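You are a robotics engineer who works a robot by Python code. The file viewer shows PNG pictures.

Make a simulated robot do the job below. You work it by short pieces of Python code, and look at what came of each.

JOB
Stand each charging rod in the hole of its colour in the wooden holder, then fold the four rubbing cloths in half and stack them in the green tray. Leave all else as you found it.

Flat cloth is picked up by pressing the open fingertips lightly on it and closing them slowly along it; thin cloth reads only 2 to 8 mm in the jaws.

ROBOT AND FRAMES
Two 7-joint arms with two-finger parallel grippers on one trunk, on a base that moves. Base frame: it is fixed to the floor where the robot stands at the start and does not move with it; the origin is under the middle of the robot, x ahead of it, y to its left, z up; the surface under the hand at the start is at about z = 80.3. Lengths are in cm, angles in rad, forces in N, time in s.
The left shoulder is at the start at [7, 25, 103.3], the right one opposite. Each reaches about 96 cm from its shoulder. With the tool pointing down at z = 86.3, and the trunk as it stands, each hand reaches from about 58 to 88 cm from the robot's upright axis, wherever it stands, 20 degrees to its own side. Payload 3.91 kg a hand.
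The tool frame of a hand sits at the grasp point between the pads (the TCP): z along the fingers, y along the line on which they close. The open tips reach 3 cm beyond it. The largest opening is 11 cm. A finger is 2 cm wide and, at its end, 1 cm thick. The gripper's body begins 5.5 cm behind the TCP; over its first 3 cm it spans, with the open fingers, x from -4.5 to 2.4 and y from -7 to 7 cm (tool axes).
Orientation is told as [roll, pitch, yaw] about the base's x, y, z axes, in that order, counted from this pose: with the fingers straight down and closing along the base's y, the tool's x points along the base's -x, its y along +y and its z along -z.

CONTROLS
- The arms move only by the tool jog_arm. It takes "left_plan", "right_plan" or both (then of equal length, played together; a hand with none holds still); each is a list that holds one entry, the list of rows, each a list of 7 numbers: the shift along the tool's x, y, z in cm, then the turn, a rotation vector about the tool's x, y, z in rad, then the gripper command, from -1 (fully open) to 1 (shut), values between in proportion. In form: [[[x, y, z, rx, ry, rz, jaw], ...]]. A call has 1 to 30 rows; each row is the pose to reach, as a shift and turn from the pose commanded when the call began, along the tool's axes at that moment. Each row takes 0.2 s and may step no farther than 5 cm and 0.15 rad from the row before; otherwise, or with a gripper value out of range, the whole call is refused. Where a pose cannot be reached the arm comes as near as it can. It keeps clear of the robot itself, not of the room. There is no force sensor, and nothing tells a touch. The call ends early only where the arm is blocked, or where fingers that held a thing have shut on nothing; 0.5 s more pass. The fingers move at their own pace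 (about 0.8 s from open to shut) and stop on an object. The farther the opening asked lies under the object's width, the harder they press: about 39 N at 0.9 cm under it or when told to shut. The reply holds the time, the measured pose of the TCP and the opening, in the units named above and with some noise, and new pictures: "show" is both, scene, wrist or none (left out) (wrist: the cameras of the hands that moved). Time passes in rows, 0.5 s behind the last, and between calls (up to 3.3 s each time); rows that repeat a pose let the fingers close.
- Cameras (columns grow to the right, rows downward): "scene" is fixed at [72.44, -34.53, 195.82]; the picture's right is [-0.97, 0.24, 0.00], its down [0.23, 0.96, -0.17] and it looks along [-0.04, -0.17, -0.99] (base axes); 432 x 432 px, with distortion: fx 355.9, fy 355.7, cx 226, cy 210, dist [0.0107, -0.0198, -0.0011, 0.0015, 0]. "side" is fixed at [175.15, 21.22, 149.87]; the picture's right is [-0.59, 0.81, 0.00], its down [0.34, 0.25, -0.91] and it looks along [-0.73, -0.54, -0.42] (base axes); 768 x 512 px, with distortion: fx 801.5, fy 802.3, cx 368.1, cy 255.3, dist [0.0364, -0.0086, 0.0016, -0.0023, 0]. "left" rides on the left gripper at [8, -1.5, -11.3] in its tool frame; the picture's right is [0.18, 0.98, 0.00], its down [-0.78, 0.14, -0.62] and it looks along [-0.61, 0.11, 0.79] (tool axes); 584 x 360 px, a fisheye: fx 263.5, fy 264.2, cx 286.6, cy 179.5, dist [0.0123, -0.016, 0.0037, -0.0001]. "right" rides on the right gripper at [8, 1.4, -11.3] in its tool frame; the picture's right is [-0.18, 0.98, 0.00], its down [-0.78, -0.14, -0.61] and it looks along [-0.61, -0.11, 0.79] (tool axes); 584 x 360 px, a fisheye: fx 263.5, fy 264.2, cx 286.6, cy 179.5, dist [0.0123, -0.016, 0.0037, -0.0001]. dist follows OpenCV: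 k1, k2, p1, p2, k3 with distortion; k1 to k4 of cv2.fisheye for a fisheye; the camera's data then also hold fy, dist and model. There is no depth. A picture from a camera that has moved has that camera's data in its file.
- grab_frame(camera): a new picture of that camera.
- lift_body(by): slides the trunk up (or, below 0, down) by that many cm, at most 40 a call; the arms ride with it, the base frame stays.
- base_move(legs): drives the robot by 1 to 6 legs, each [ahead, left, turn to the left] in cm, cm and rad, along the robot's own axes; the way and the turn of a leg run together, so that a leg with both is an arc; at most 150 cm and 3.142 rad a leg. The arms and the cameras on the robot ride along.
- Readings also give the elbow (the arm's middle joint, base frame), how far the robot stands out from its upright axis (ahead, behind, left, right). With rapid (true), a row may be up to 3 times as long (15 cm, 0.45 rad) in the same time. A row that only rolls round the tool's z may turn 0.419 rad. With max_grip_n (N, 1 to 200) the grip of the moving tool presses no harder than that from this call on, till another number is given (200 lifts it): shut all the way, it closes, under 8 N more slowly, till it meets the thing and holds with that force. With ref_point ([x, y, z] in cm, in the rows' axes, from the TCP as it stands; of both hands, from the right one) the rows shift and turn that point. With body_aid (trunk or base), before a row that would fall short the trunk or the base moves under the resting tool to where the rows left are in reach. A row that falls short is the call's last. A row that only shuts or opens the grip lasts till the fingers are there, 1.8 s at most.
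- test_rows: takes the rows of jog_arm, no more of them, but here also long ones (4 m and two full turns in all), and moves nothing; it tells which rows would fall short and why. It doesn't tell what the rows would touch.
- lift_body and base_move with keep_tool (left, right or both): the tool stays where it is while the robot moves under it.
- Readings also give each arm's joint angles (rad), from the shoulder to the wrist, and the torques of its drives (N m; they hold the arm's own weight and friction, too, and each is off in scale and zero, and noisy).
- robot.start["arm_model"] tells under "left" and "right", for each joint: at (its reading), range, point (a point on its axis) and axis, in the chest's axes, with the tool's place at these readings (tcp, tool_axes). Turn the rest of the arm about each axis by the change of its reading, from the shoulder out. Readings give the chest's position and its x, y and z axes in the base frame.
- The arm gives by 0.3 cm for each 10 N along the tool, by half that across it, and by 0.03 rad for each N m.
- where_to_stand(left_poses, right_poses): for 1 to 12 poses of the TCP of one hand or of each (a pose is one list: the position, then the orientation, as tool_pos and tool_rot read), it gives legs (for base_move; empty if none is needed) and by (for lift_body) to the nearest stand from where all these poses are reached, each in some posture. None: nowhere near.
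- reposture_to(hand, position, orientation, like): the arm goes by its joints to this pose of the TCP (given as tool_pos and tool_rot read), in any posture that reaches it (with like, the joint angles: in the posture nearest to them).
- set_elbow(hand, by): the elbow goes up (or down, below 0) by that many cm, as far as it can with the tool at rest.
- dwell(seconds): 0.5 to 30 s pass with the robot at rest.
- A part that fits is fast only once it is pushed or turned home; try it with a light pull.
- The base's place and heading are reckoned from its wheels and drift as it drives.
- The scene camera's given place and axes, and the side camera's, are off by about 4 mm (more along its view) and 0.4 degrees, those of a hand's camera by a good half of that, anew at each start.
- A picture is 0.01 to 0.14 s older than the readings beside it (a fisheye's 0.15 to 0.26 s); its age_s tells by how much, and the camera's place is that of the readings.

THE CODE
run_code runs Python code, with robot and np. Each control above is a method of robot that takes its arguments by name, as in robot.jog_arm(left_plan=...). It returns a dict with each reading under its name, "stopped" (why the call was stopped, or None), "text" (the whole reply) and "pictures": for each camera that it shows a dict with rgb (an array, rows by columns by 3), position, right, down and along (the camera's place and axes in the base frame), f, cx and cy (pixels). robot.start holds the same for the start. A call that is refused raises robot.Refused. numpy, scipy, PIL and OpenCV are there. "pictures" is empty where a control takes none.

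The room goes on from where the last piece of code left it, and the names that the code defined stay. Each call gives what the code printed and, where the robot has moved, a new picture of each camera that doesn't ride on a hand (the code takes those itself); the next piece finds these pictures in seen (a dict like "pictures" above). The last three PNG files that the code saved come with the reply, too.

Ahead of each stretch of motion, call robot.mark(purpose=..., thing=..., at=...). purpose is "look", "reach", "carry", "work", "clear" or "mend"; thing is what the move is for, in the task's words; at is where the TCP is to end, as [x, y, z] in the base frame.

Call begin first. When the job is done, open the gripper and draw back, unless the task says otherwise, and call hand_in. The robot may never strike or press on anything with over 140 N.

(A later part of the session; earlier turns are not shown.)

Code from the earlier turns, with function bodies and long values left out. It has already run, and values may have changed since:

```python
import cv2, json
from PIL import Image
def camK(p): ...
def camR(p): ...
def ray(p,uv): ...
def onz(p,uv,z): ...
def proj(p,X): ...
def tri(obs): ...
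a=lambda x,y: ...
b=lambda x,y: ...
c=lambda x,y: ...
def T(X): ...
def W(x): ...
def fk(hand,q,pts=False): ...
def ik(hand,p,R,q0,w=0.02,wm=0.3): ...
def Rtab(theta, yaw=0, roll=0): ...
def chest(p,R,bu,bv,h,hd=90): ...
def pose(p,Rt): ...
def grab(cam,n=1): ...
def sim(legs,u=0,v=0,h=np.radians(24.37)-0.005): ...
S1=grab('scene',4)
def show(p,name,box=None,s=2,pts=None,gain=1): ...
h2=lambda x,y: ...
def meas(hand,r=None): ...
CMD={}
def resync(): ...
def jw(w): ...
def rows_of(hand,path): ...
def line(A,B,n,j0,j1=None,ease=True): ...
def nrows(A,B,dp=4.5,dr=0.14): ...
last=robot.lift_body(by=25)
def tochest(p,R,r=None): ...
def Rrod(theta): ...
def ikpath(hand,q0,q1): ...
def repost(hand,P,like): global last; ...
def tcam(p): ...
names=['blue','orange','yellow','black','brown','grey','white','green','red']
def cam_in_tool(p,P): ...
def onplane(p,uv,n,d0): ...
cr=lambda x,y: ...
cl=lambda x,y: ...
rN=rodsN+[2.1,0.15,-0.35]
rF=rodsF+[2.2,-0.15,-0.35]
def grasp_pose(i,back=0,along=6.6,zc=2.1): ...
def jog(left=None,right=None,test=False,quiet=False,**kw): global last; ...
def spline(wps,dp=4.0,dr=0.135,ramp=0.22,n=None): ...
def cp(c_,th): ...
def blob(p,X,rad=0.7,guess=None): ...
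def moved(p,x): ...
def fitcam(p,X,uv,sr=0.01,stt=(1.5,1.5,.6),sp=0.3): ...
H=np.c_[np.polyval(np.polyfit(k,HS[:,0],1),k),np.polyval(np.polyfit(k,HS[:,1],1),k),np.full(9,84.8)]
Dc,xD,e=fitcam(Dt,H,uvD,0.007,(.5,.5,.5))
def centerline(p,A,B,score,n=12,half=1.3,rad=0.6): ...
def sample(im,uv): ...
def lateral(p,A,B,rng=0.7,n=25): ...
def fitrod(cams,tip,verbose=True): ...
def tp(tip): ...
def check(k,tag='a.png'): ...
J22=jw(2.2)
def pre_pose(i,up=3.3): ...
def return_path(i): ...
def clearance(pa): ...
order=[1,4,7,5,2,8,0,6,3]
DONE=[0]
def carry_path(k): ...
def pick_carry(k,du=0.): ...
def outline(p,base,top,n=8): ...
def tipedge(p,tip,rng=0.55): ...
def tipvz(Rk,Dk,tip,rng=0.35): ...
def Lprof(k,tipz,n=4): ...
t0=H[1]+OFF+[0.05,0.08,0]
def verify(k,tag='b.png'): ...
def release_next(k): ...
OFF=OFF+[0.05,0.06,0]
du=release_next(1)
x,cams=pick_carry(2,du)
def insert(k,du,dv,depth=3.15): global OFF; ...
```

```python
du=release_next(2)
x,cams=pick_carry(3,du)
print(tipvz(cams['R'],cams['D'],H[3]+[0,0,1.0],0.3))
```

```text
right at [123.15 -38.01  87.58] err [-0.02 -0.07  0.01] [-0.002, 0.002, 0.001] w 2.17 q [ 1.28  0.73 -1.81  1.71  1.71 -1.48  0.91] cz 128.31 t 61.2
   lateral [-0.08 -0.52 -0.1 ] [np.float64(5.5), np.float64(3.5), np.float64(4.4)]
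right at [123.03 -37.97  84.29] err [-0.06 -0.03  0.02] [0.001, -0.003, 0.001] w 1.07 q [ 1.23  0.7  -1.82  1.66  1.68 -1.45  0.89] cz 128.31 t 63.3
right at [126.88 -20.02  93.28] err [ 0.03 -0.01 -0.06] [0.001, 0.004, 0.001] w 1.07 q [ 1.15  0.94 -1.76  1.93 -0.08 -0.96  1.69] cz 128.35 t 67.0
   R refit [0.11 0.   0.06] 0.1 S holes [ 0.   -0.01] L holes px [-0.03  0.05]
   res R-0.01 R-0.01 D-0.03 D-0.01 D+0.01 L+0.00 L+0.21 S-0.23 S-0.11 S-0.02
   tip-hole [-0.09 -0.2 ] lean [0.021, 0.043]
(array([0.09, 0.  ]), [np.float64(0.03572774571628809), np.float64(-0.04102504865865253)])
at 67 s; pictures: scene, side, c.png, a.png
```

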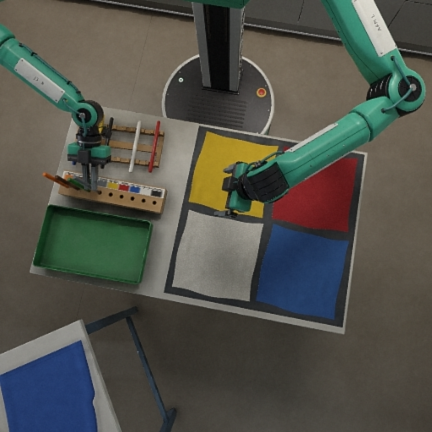

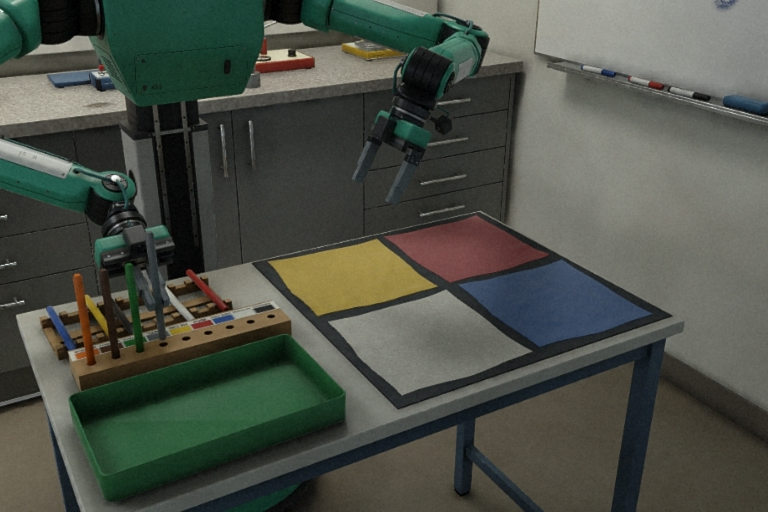

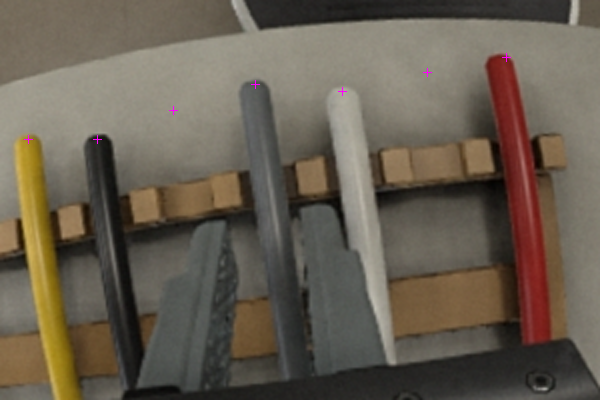

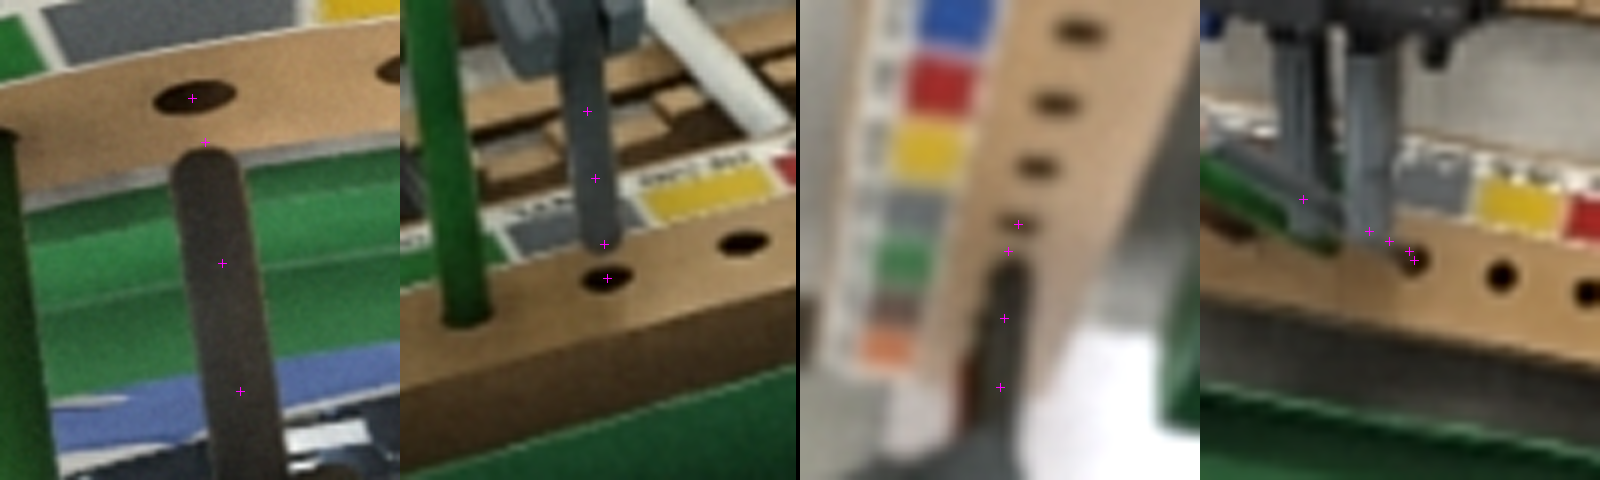

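```python
insert(3,0.07,0)
```

```text
right at [126.84 -19.97  89.31] err [-0.08  0.04  0.02] [0.001, 0.003, 0.001] w 1.07 q [ 1.09  0.9  -1.78  1.86 -0.16 -0.93  1.76] cz 128.24 t 68.6
   [20.38, 6.02, 9.0, 2.99, -0.94, 0.2, -0.13]
   holder shift S [ 0.01 -0.01] D px [ 0.14 -0.04]
at 69 s; pictures: scene, side, b.png
```

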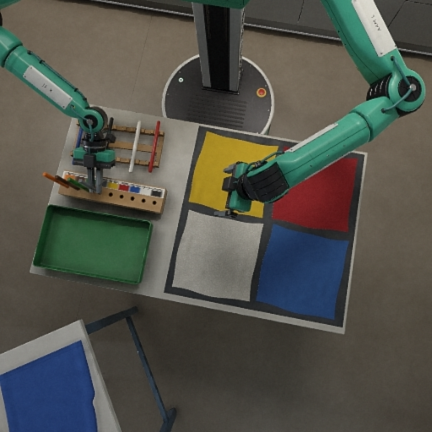

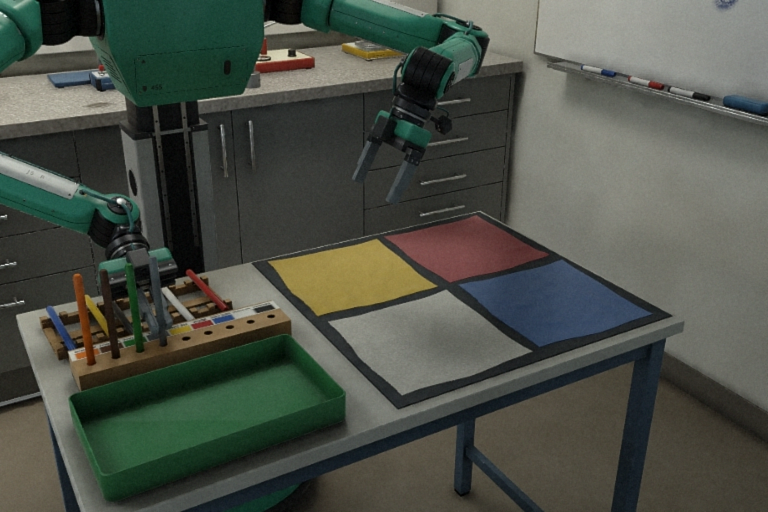

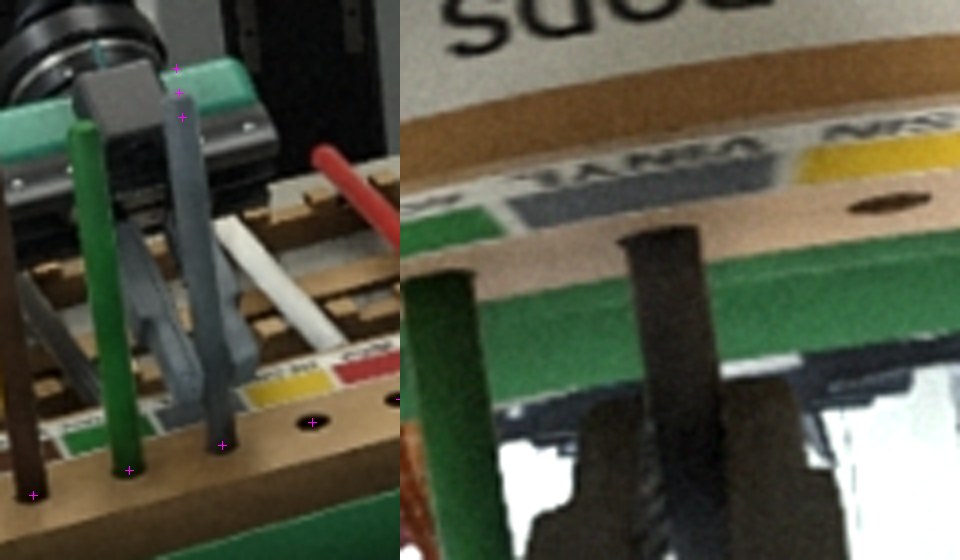

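```python
du=release_next(3)
x,cams=pick_carry(4,du)
print(tipvz(cams['R'],cams['D'],H[4]+[0,0,1.0],0.3))
```

```text
right at [132.63 -37.36  87.53] err [ 0.   -0.01 -0.04] [0.0, 0.004, -0.001] w 2.17 q [ 1.35  0.89 -1.91  1.7   1.73 -1.46  0.72] cz 128.25 t 72.9
   lateral [-0.24 -0.22 -0.22] [np.float64(6.5), np.float64(4.5), np.float64(4.8)]
right at [132.63 -37.38  84.24] err [-0.04 -0.03 -0.03] [-0.001, -0.0, -0.003] w 1.07 q [ 1.31  0.85 -1.94  1.64  1.71 -1.41  0.7 ] cz 128.22 t 74.8
right at [123.34 -20.02  93.33] err [ 0.   -0.01 -0.01] [-0.003, 0.002, 0.002] w 1.07 q [ 1.22  0.85 -1.85  1.94 -0.05 -1.04  1.74] cz 128.23 t 78.6
   R refit [ 0.11 -0.04  0.02] 0.24 S holes [ 0.   -0.01] L holes px [ 0.1  -0.05]
   res R+0.01 R-0.03 D-0.03 D+0.01 D-0.01 L-0.00 L+0.20 S-0.30 S-0.07 S-0.02
   tip-hole [ 0.08 -0.22] lean [0.004, 0.018]
(array([-0.07, -0.02]), [np.float64(-0.04312248510276276), np.float64(0.01768225090944603)])
at 79 s; pictures: scene, side, c.png, a.png
```

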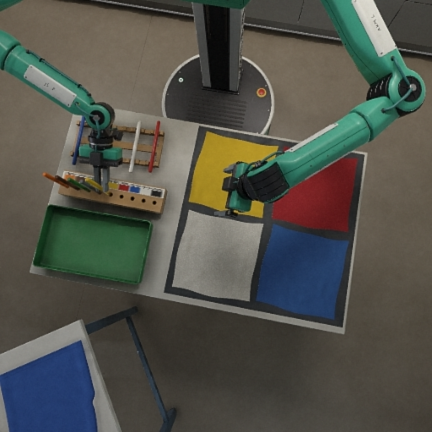

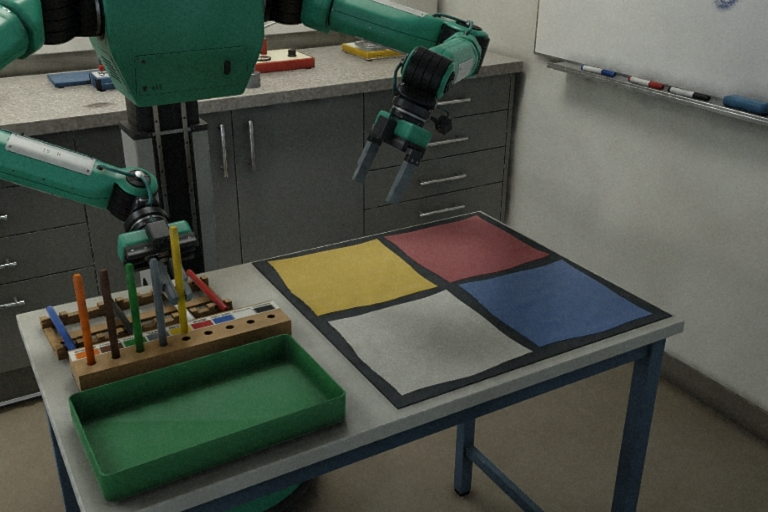

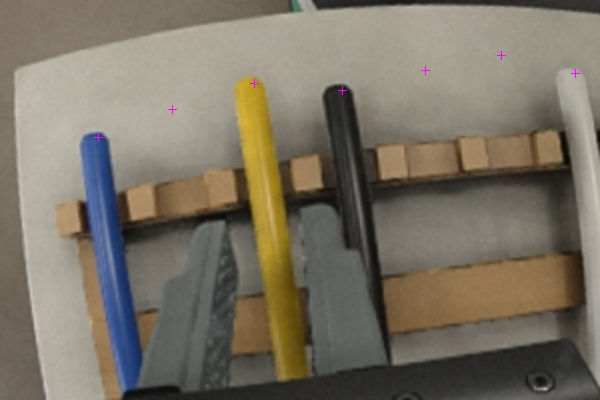

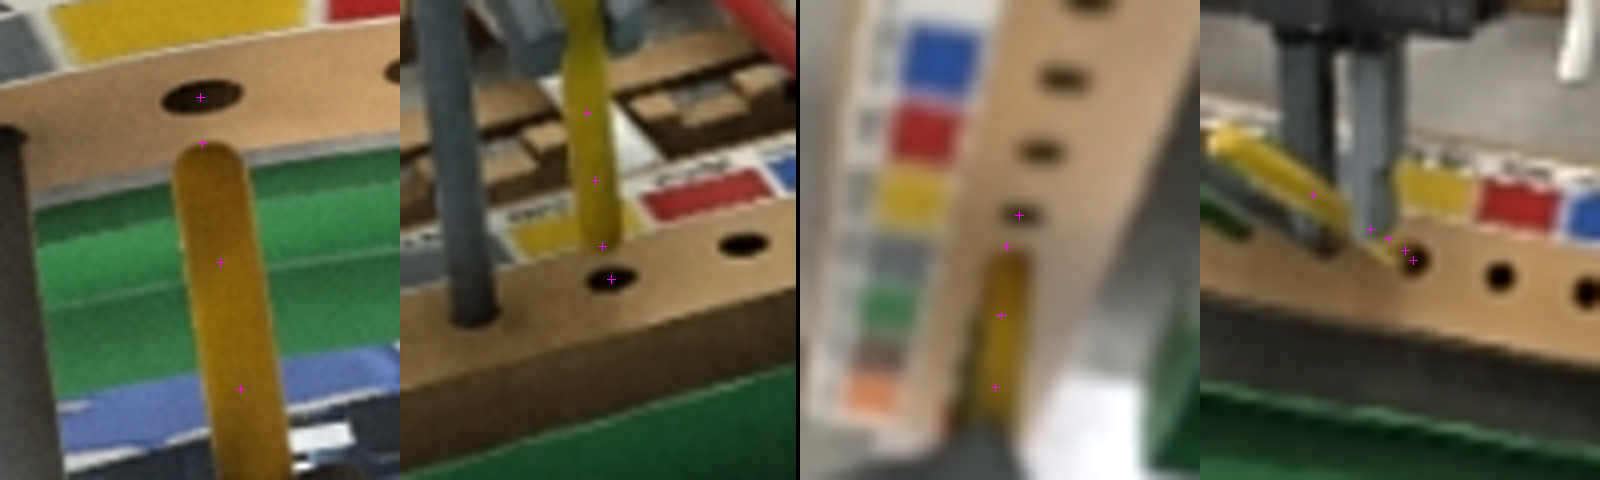

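```python
insert(4,-0.06,0.04)
```

```text
right at [123.26 -19.97  89.25] err [-0.02  0.01 -0.04] [-0.003, 0.0, 0.001] w 1.07 q [ 1.16  0.82 -1.86  1.86 -0.13 -1.01  1.8 ] cz 128.25 t 80.3
   [21.66, 4.52, 9.0, 2.86, -0.89, 0.12, -0.11]
   holder shift S [ 0.01 -0.02] D px [ 0.19 -0.06]
at 80 s; pictures: scene, side, b.png
```

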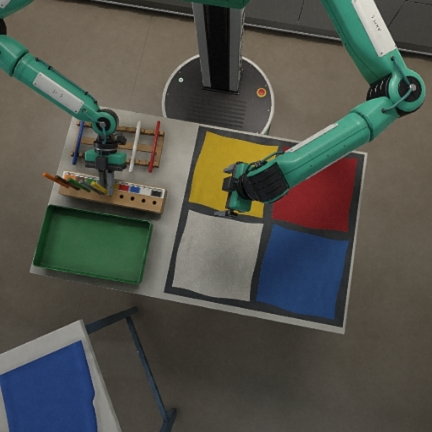

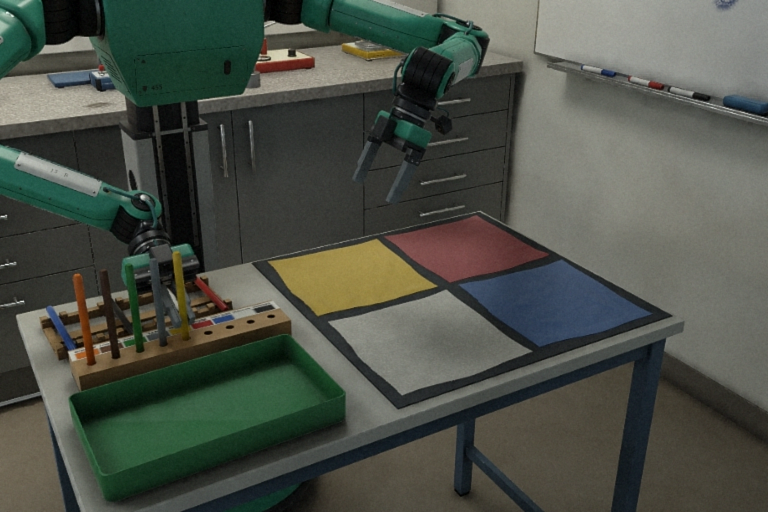

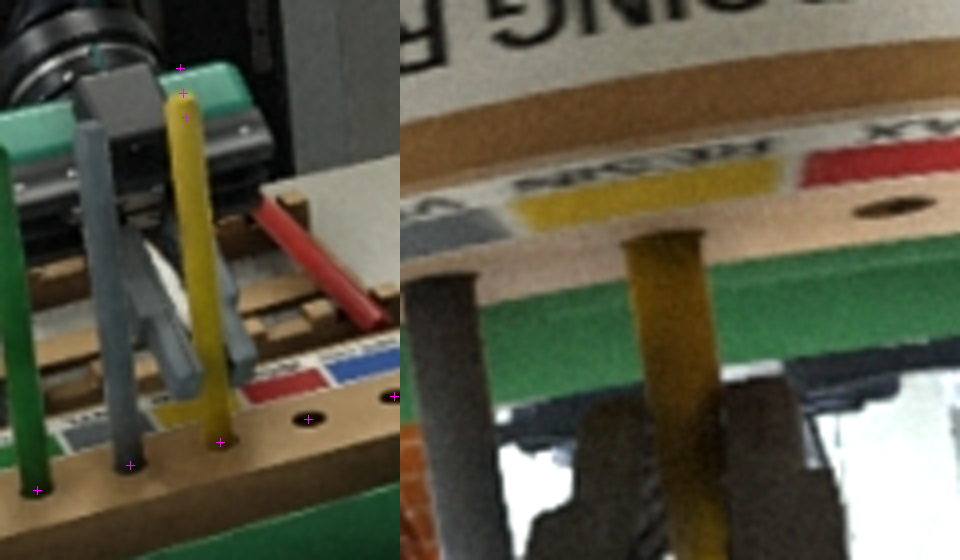

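```python
du=release_next(4)
x,cams=pick_carry(5,du)
print(tipvz(cams['R'],cams['D'],H[5]+[0,0,1.0],0.3))
```

```text
right at [113.54 -38.57  87.5 ] err [ 0.   -0.   -0.07] [-0.001, 0.002, 0.002] w 2.17 q [ 1.26  0.54 -1.8   1.67  1.73 -1.46  1.06] cz 128.27 t 85.2
   lateral [-0.18 -0.6  -0.18] [np.float64(9.3), np.float64(3.9), np.float64(2.6)]
right at [113.55 -38.53  84.22] err [ 0.01  0.03 -0.05] [-0.005, -0.0, 0.001] w 1.07 q [ 1.22  0.51 -1.81  1.61  1.7  -1.43  1.03] cz 128.27 t 87.3
right at [119.7  -19.93  93.27] err [ 0.    0.05 -0.07] [-0.003, -0.004, -0.002] w 1.07 q [ 1.25  0.76 -1.89  1.92 -0.03 -1.11  1.77] cz 128.32 t 91.0
   R refit [ 0.23  0.03 -0.03] 0.08 S holes [ 0.01 -0.01] L holes px [-0.04 -0.12]
   res R+0.03 R-0.02 D+0.05 D+0.01 D-0.01 L-0.01 L+0.23 S-0.13 S+0.04 S-0.10
   tip-hole [ 0.21 -0.1 ] lean [-0.001, 0.009]
(array([0.02, 0.07]), [np.float64(0.07564973213527755), np.float64(0.05625213442839244)])
at 91 s; pictures: scene, side, c.png, a.png
```

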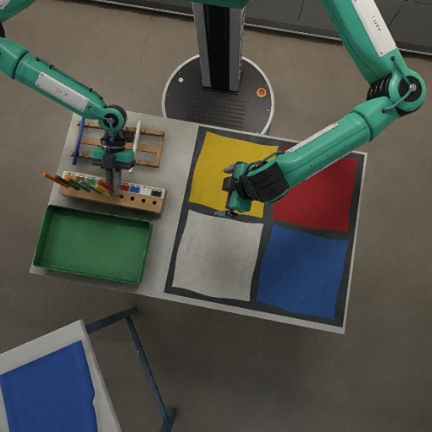

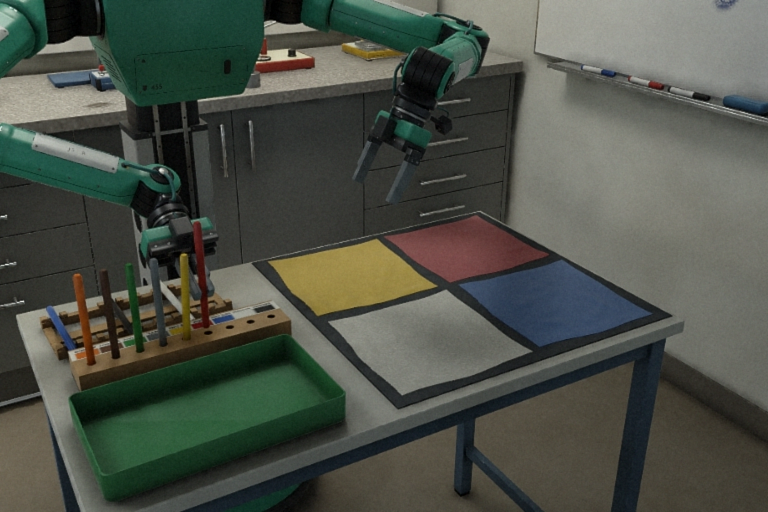

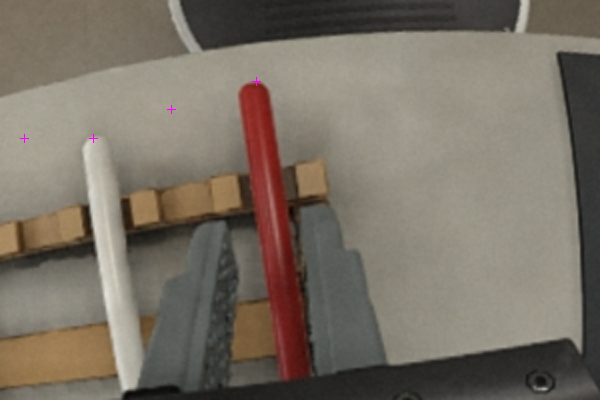

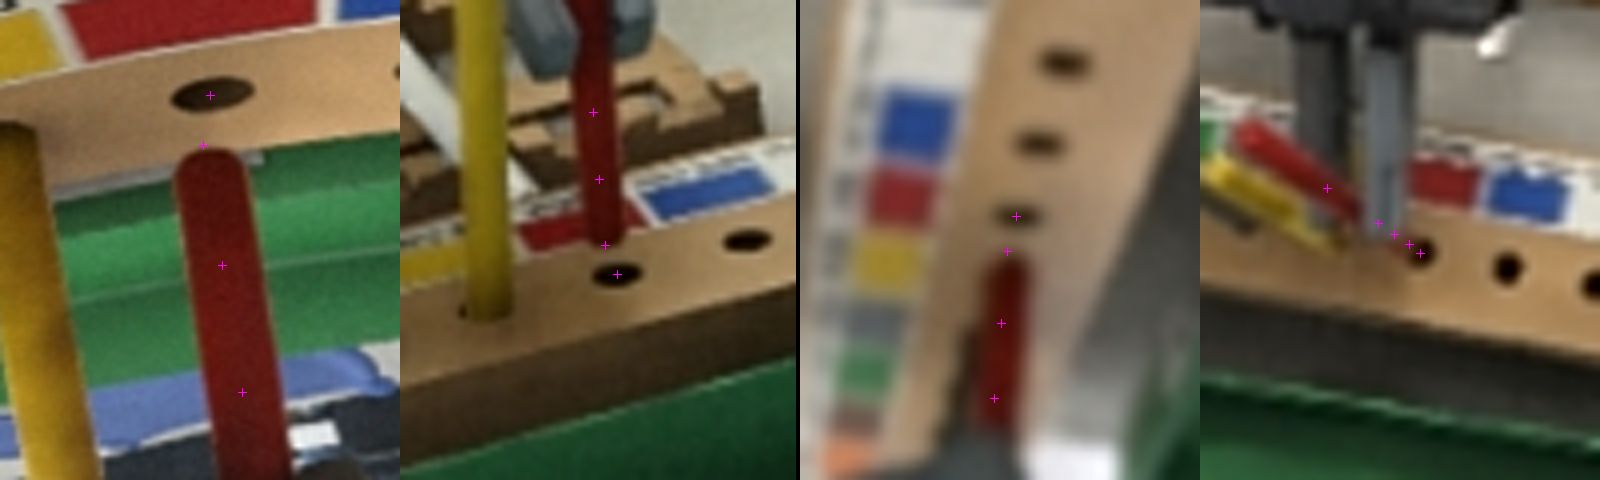

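```python
insert(5,-0.18,0.0,3.2)
```

```text
right at [119.49 -19.97  89.15] err [-0.03  0.   -0.09] [-0.004, -0.005, -0.002] w 1.07 q [ 1.19  0.72 -1.9   1.84 -0.1  -1.09  1.82] cz 128.24 t 92.9
   [22.45, 2.83, 8.93, 2.3, -0.87, -0.08, -0.02]
   holder shift S [ 0.   -0.02] D px [ 0.15 -0.08]
at 93 s; pictures: scene, side, b.png
```

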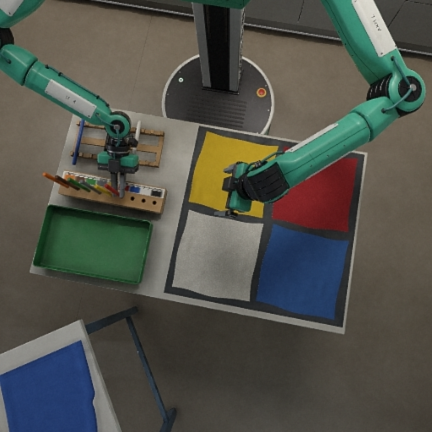

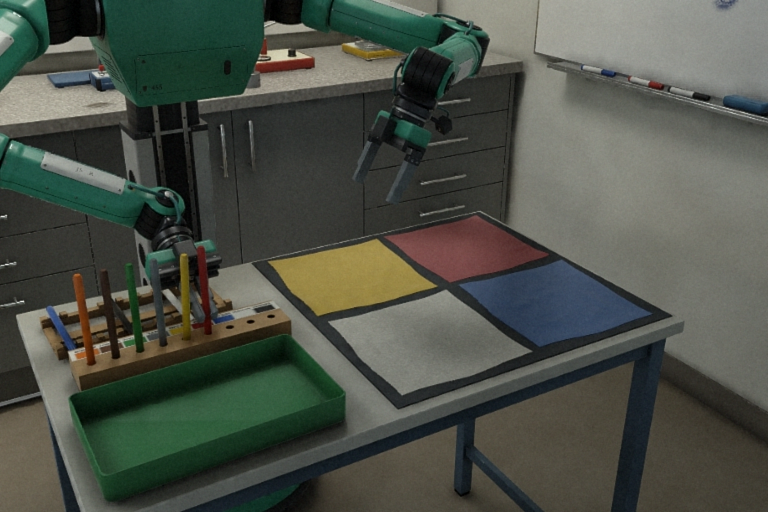

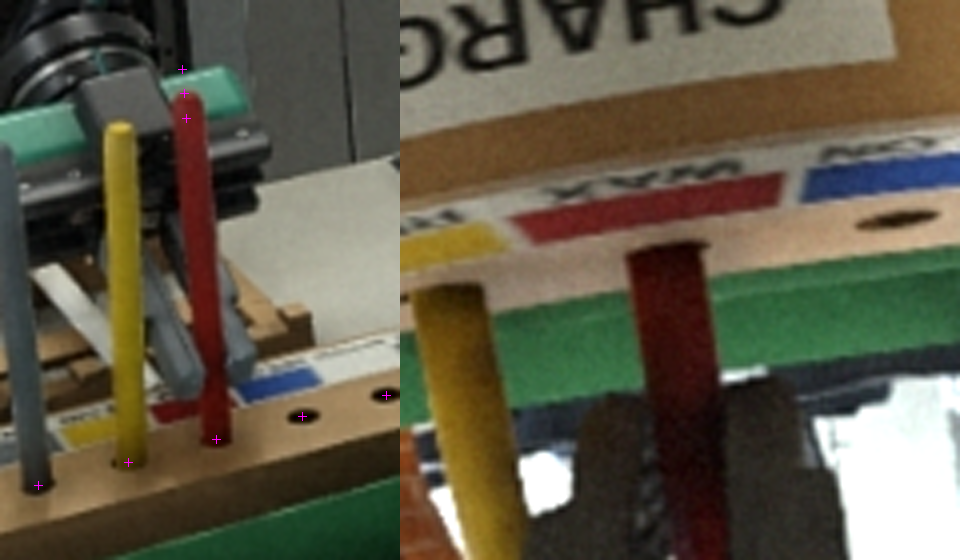

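```python
du=release_next(5)
x,cams=pick_carry(6,du)
print(tipvz(cams['R'],cams['D'],H[6]+[0,0,1.0],0.3))
```

```text
right at [138.92 -36.18  87.48] err [ 0.03 -0.01 -0.09] [0.0, 0.006, -0.0] w 2.17 q [ 1.47  0.94 -2.08  1.62  1.8  -1.41  0.56] cz 128.22 t 97.3
   lateral [-0.34 -0.32 -0.32] [np.float64(7.2), np.float64(2.8), np.float64(3.7)]
right at [139.07 -36.13  84.24] err [ 0.04  0.03 -0.03] [-0.001, -0.0, -0.001] w 1.07 q [ 1.41  0.91 -2.08  1.56  1.78 -1.37  0.54] cz 128.22 t 100.0
right at [115.88 -19.98  93.31] err [-0.06  0.01 -0.03] [-0.003, 0.004, -0.005] w 1.07 q [ 1.35  0.64 -2.    1.9   0.01 -1.17  1.88] cz 128.28 t 103.8
   R refit [ 0.23 -0.03 -0.05] 0.19 S holes [ 0.01 -0.02] L holes px [-0.14  0.01]
   res R+0.01 R-0.02 D-0.01 D-0.04 D+0.02 L-0.02 L+0.09 S-0.16 S+0.06 S-0.14
   tip-hole [-0.13 -0.27] lean [0.007, 0.008]
(array([-0.16, -0.14]), [np.float64(-0.1847268493477863), np.float64(-0.045305024375335956)])
at 104 s; pictures: scene, side, c.png, a.png
```

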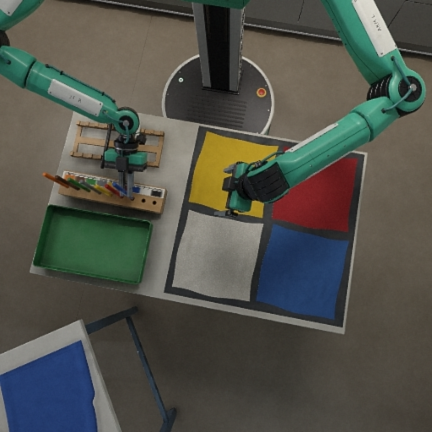

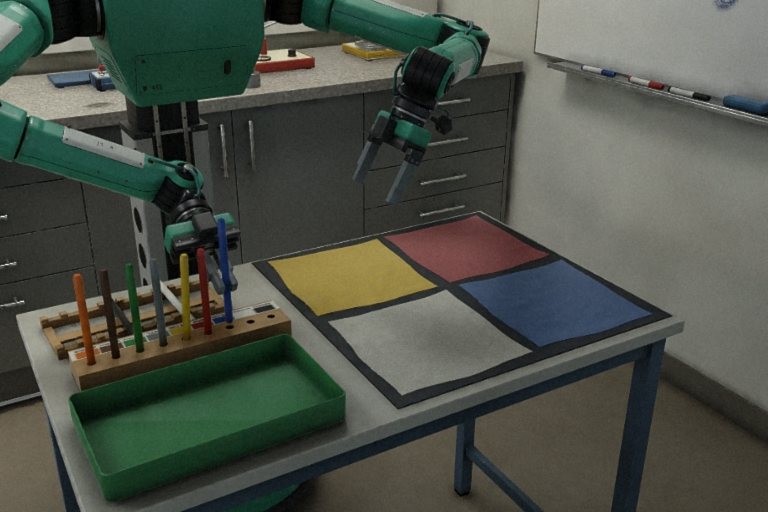

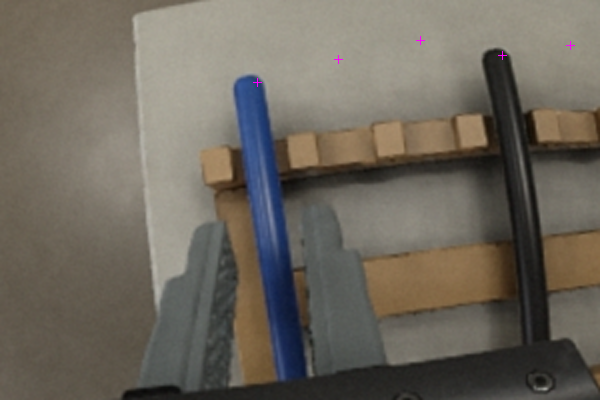

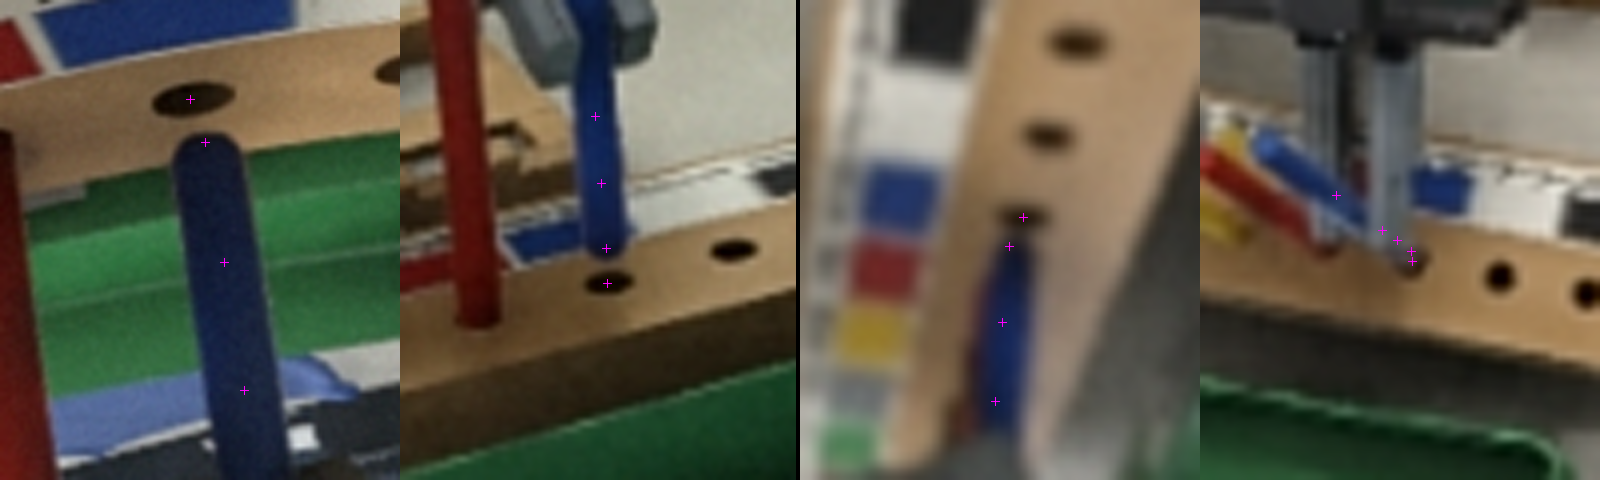

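```python
insert(6,0.12,0.13,3.0)
```

```text
right at [115.99 -19.79  89.4 ] err [-0.07  0.06 -0.04] [-0.003, 0.004, -0.003] w 1.07 q [ 1.28  0.62 -2.02  1.82 -0.05 -1.14  1.92] cz 128.26 t 105.4
   [24.42, 1.79, 8.99, 2.53, -0.88, -0.08, -0.14]
   holder shift S [ 0.01 -0.02] D px [ 0.22 -0.11]
at 105 s; pictures: scene, side, b.png
```

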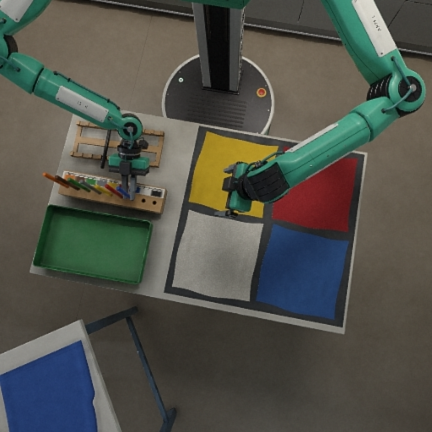

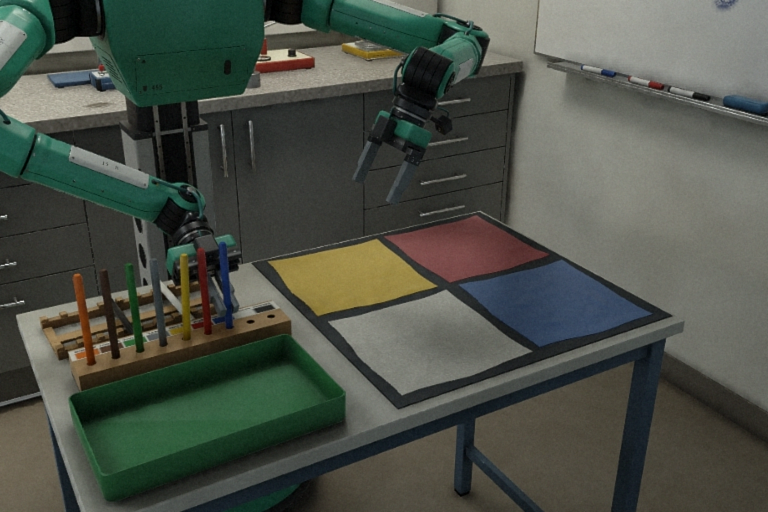

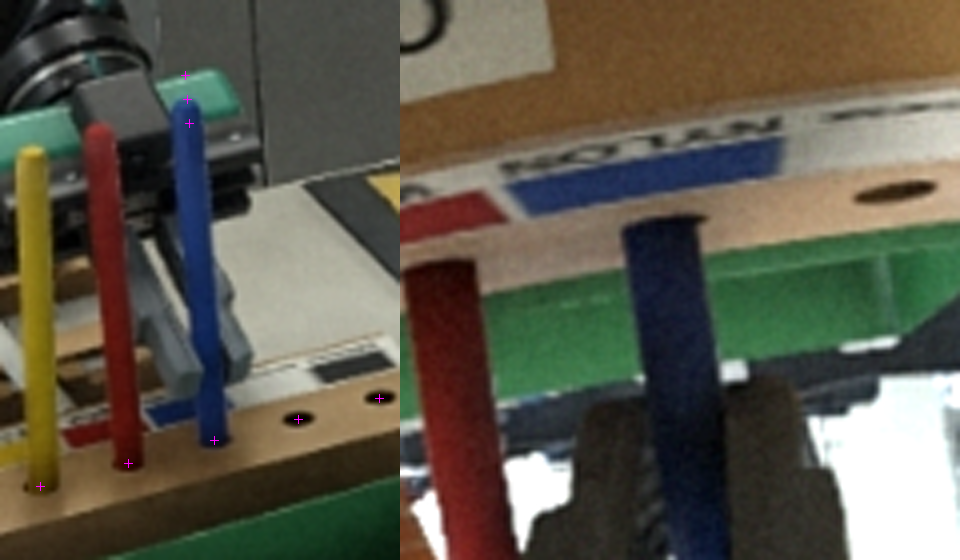

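```python
OFF=OFF+[-0.08,-0.08,0]
du=release_next(6)
x,cams=pick_carry(7,du)
print(tipvz(cams['R'],cams['D'],H[7]+[0,0,1.0],0.3))
```

```text
right at [119.98 -37.33  87.56] err [-0.04 -0.   -0.01] [-0.0, -0.0, -0.004] w 2.17 q [ 1.41  0.63 -1.99  1.68  1.83 -1.36  0.93] cz 128.22 t 109.8
   lateral [0.08 0.06 0.06] [np.float64(8.5), np.float64(7.9), np.float64(4.7)]
right at [119.8  -37.33  84.27] err [ 0.01 -0.01  0.  ] [-0.003, -0.002, -0.003] w 1.07 q [ 1.36  0.59 -2.01  1.62  1.81 -1.32  0.9 ] cz 128.28 t 111.7
right at [112.37 -19.93  93.28] err [-0.03  0.01 -0.06] [-0.004, 0.0, -0.001] w 1.07 q [ 1.42  0.53 -2.09  1.87  0.07 -1.22  1.96] cz 128.23 t 115.4
   R refit [ 0.34 -0.02 -0.02] 0.09 S holes [ 0.03 -0.02] L holes px [-0.17 -0.02]
   res R-0.01 R+0.00 D-0.00 D+0.01 D+0.00 L-0.03 L+0.16 S-0.07 S-0.02 S-0.02
   tip-hole [ 0.11 -0.  ] lean [-0.001, 0.005]
(array([ 0.09, -0.08]), [np.float64(-0.04394921185695179), np.float64(-0.11697840891327743)])
at 115 s; pictures: scene, side, c.png, a.png
```

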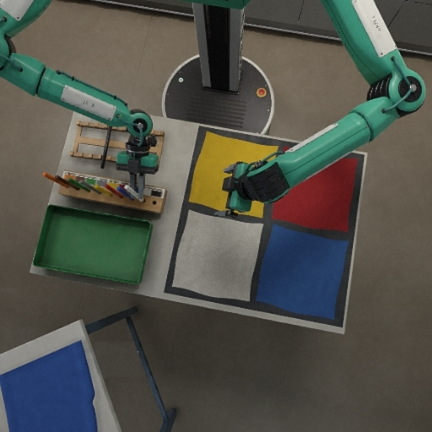

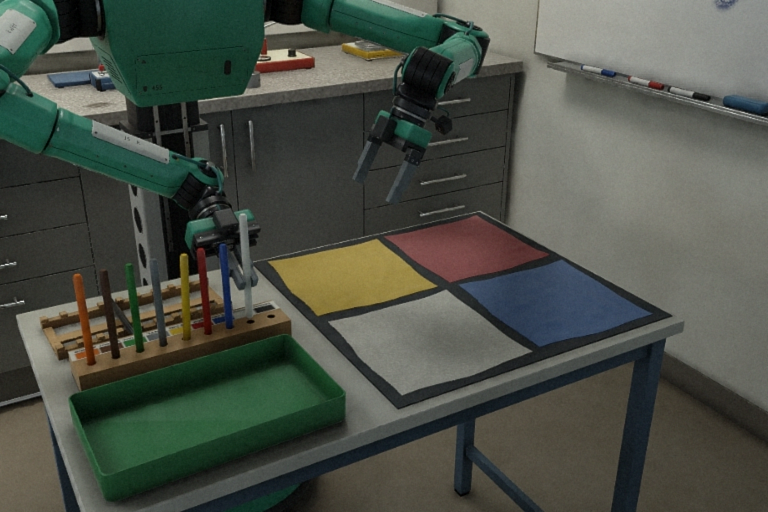

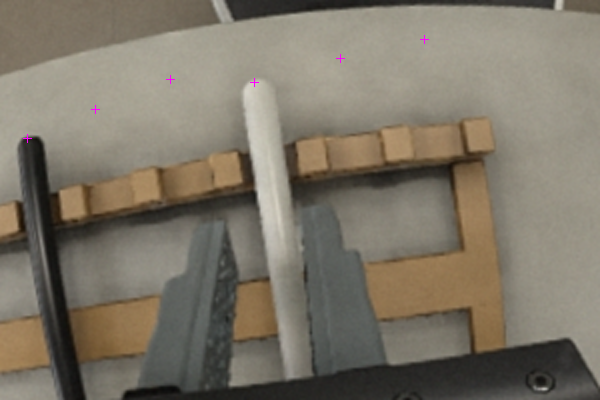

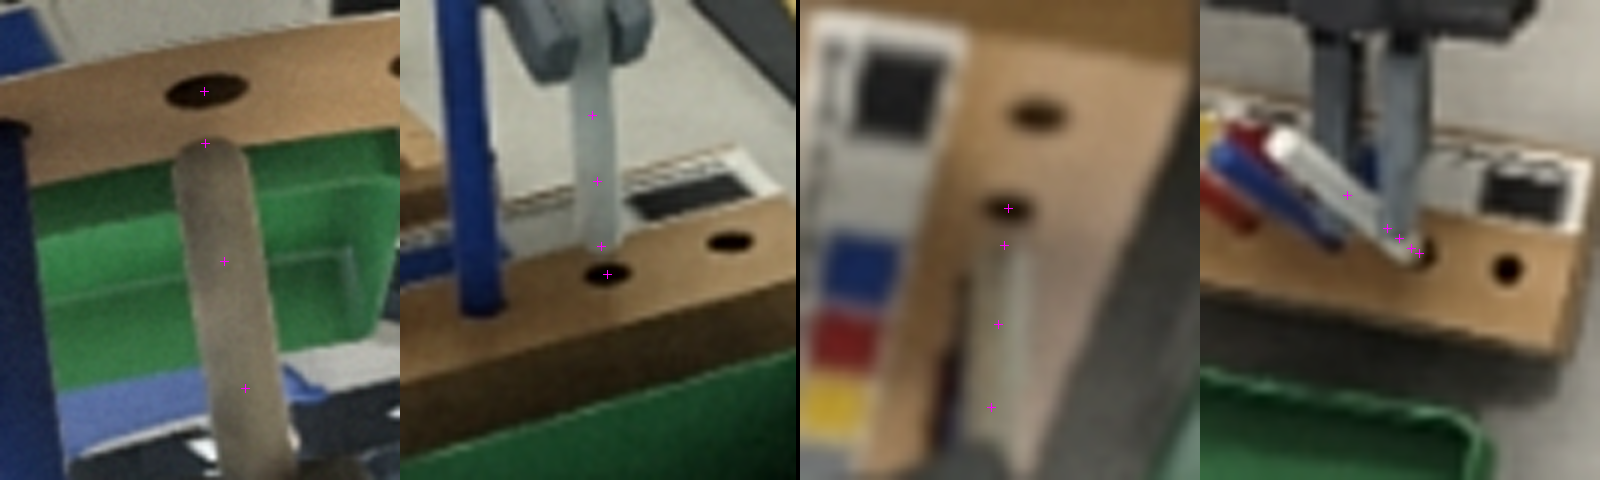

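```python
insert(7,-0.1,-0.04,3.05)
```

```text
right at [112.29 -19.95  89.34] err [-0.01  0.02 -0.05] [-0.004, 0.0, -0.001] w 1.07 q [ 1.35  0.5  -2.11  1.8   0.01 -1.2   2.  ] cz 128.26 t 117.1
   [25.03, 0.02, 8.42, 1.53, -1.0, -0.11, -0.08]
at 117 s; pictures: scene, side, b.png
```

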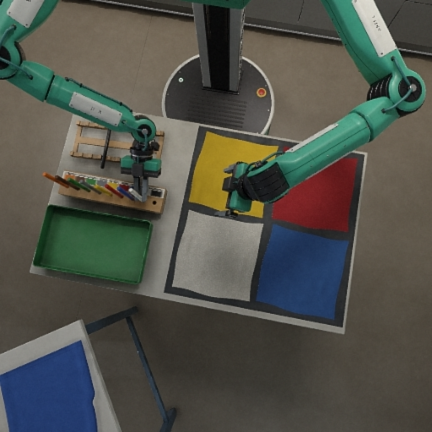

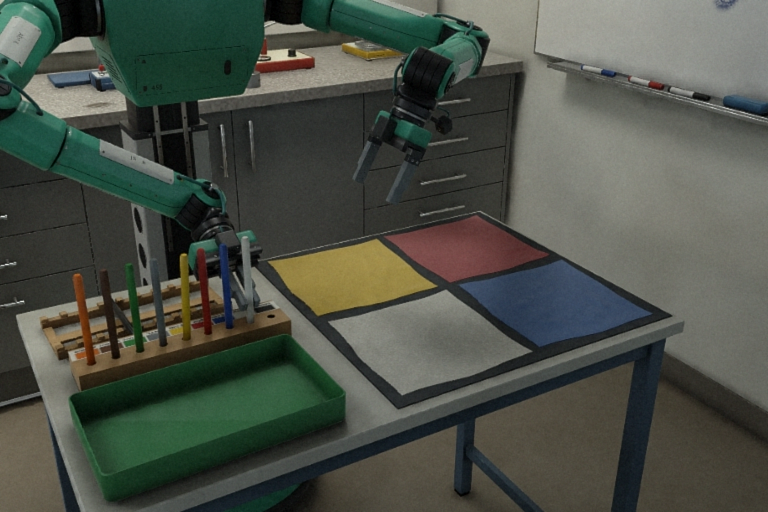

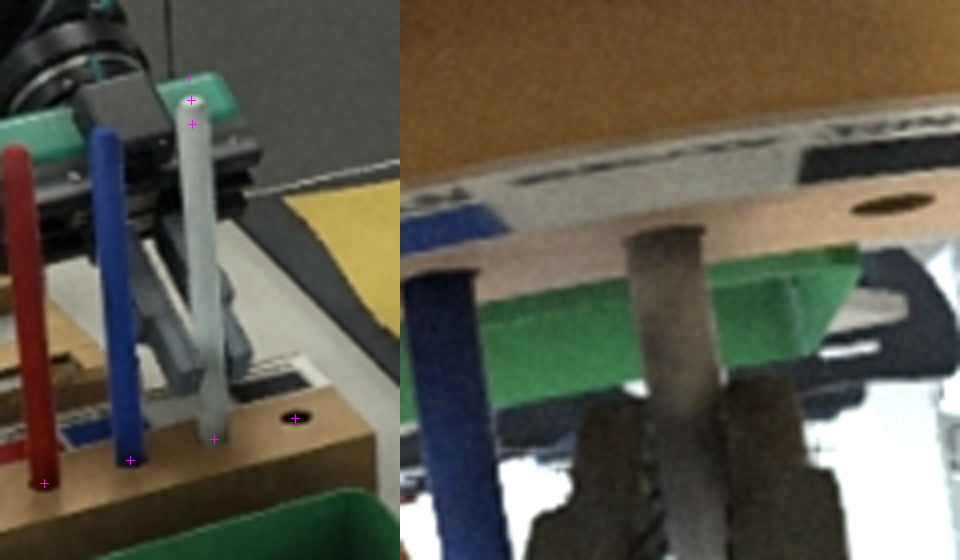

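```python
du=release_next(7)
x,cams=pick_carry(8,du)
print(tipvz(cams['R'],cams['D'],H[8]+[0,0,1.0],0.3))
```

```text
right at [129.42 -36.75  87.55] err [-0.03 -0.01 -0.02] [-0.004, 0.002, -0.002] w 2.17 q [ 1.52  0.77 -2.15  1.68  1.87 -1.32  0.74] cz 128.29 t 121.0
   lateral [-0.15 -0.58 -0.16] [np.float64(6.7), np.float64(4.6), np.float64(5.9)]
right at [129.5  -36.69  84.25] err [ 0.07  0.05 -0.02] [-0.001, -0.0, -0.002] w 1.07 q [ 1.45  0.74 -2.15  1.62  1.84 -1.29  0.72] cz 128.29 t 123.0
right at [108.69 -19.97  93.3 ] err [-0.03  0.01 -0.04] [-0.005, -0.0, -0.004] w 1.07 q [ 1.48  0.4  -2.16  1.83  0.14 -1.25  2.04] cz 128.3 t 126.8
   R refit [ 0.36 -0.05 -0.1 ] 0.03    res R-0.02 R+0.01 D-0.02 D+0.00 D+0.00 L+0.02 L-0.02 S-0.01 S+0.04 S-0.04
   tip-hole [ 0.02 -0.11] lean [0.0, 0.009]
(array([-0.11, -0.16]), [np.float64(-0.18534652887854358), np.float64(-0.0887569368384179)])
at 127 s; pictures: scene, side, c.png, a.png
```

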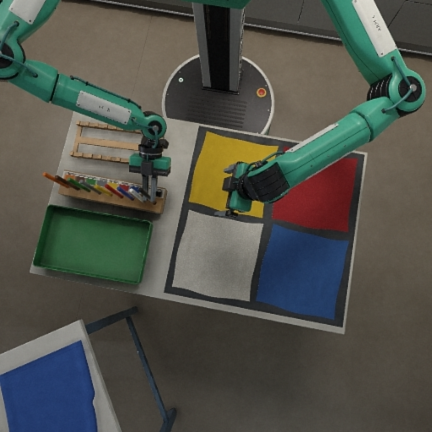

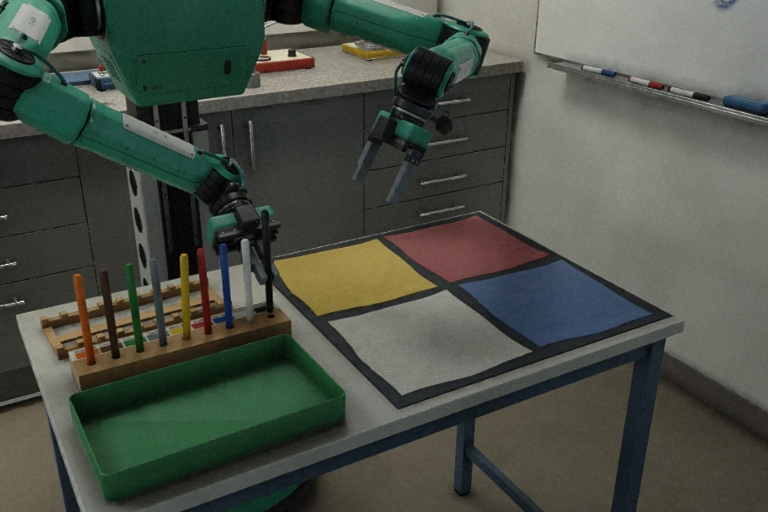

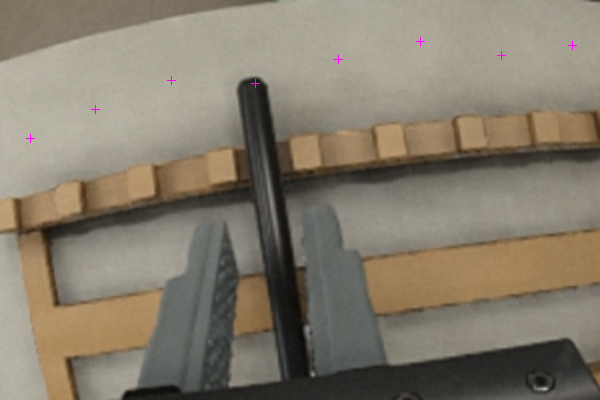

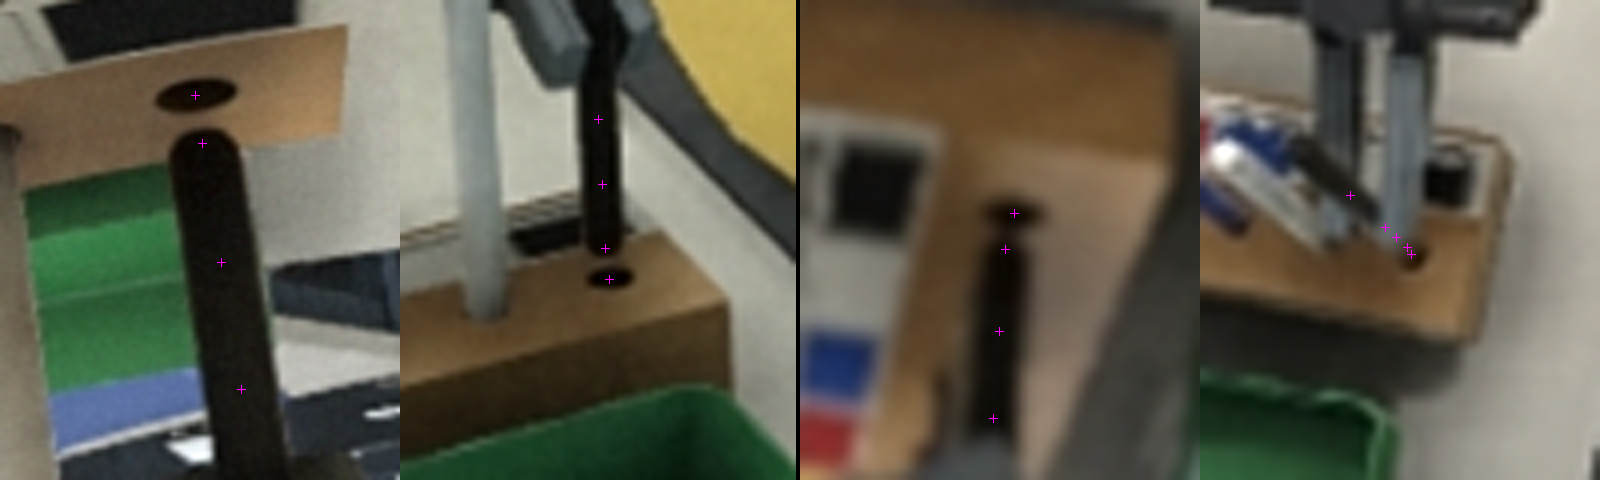

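```python
insert(8,-0.02,0.09,2.98)
def topview(p,z,u0,u1,v0,v1,s=12):
    uu,vv=np.meshgrid(np.arange(u0,u1,1/s),np.arange(v1,v0,-1/s))
    uv=proj(p,np.c_[uu.ravel(),vv.ravel(),np.full(uu.size,z)]).reshape(*uu.shape,2).astype(np.float32)
    im=cv2.remap(p['rgb'],uv[...,0],uv[...,1],cv2.INTER_CUBIC)
    return im
def gridded(im,u0,u1,v0,v1,s=12,step=5,gain=1.2):
    im=np.clip(im.astype(np.float32)*gain,0,255).astype(np.uint8).copy()
    for u_ in np.arange(np.ceil(u0/step)*step,u1,step):
        cv2.putText(im,'%d'%u_,(int((u_-u0)*s)-10,12),0,0.4,(255,0,255),1)
        for v_ in np.arange(np.ceil(v0/step)*step,v1,step):
            cv2.drawMarker(im,(int(round((u_-u0)*s)),int(round((v1-v_)*s))),(255,0,255),cv2.MARKER_CROSS,5,1)
    for v_ in np.arange(np.ceil(v0/step)*step,v1,step): cv2.putText(im,'%d'%v_,(0,int((v1-v_)*s)+4),0,0.4,(255,0,255),1)
    return im
bx=(38,145,-52,14)
Image.fromarray(gridded(topview(tcam(S1),80.5,*bx),*bx)).save('a.png')
Image.fromarray(gridded(topview(Dc,80.5,*bx),*bx)).save('c.png')
```

```text
right at [108.67 -19.88  89.44] err [-0.04  0.01 -0.02] [-0.004, -0.001, -0.002] w 1.07 q [ 1.41  0.38 -2.18  1.76  0.08 -1.23  2.08] cz 128.34 t 128.6
   [25.36, 0.56, 8.15, 1.32, -0.99, -0.28, -0.1]
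at 129 s; pictures: scene, side, b.png, a.png, c.png
```

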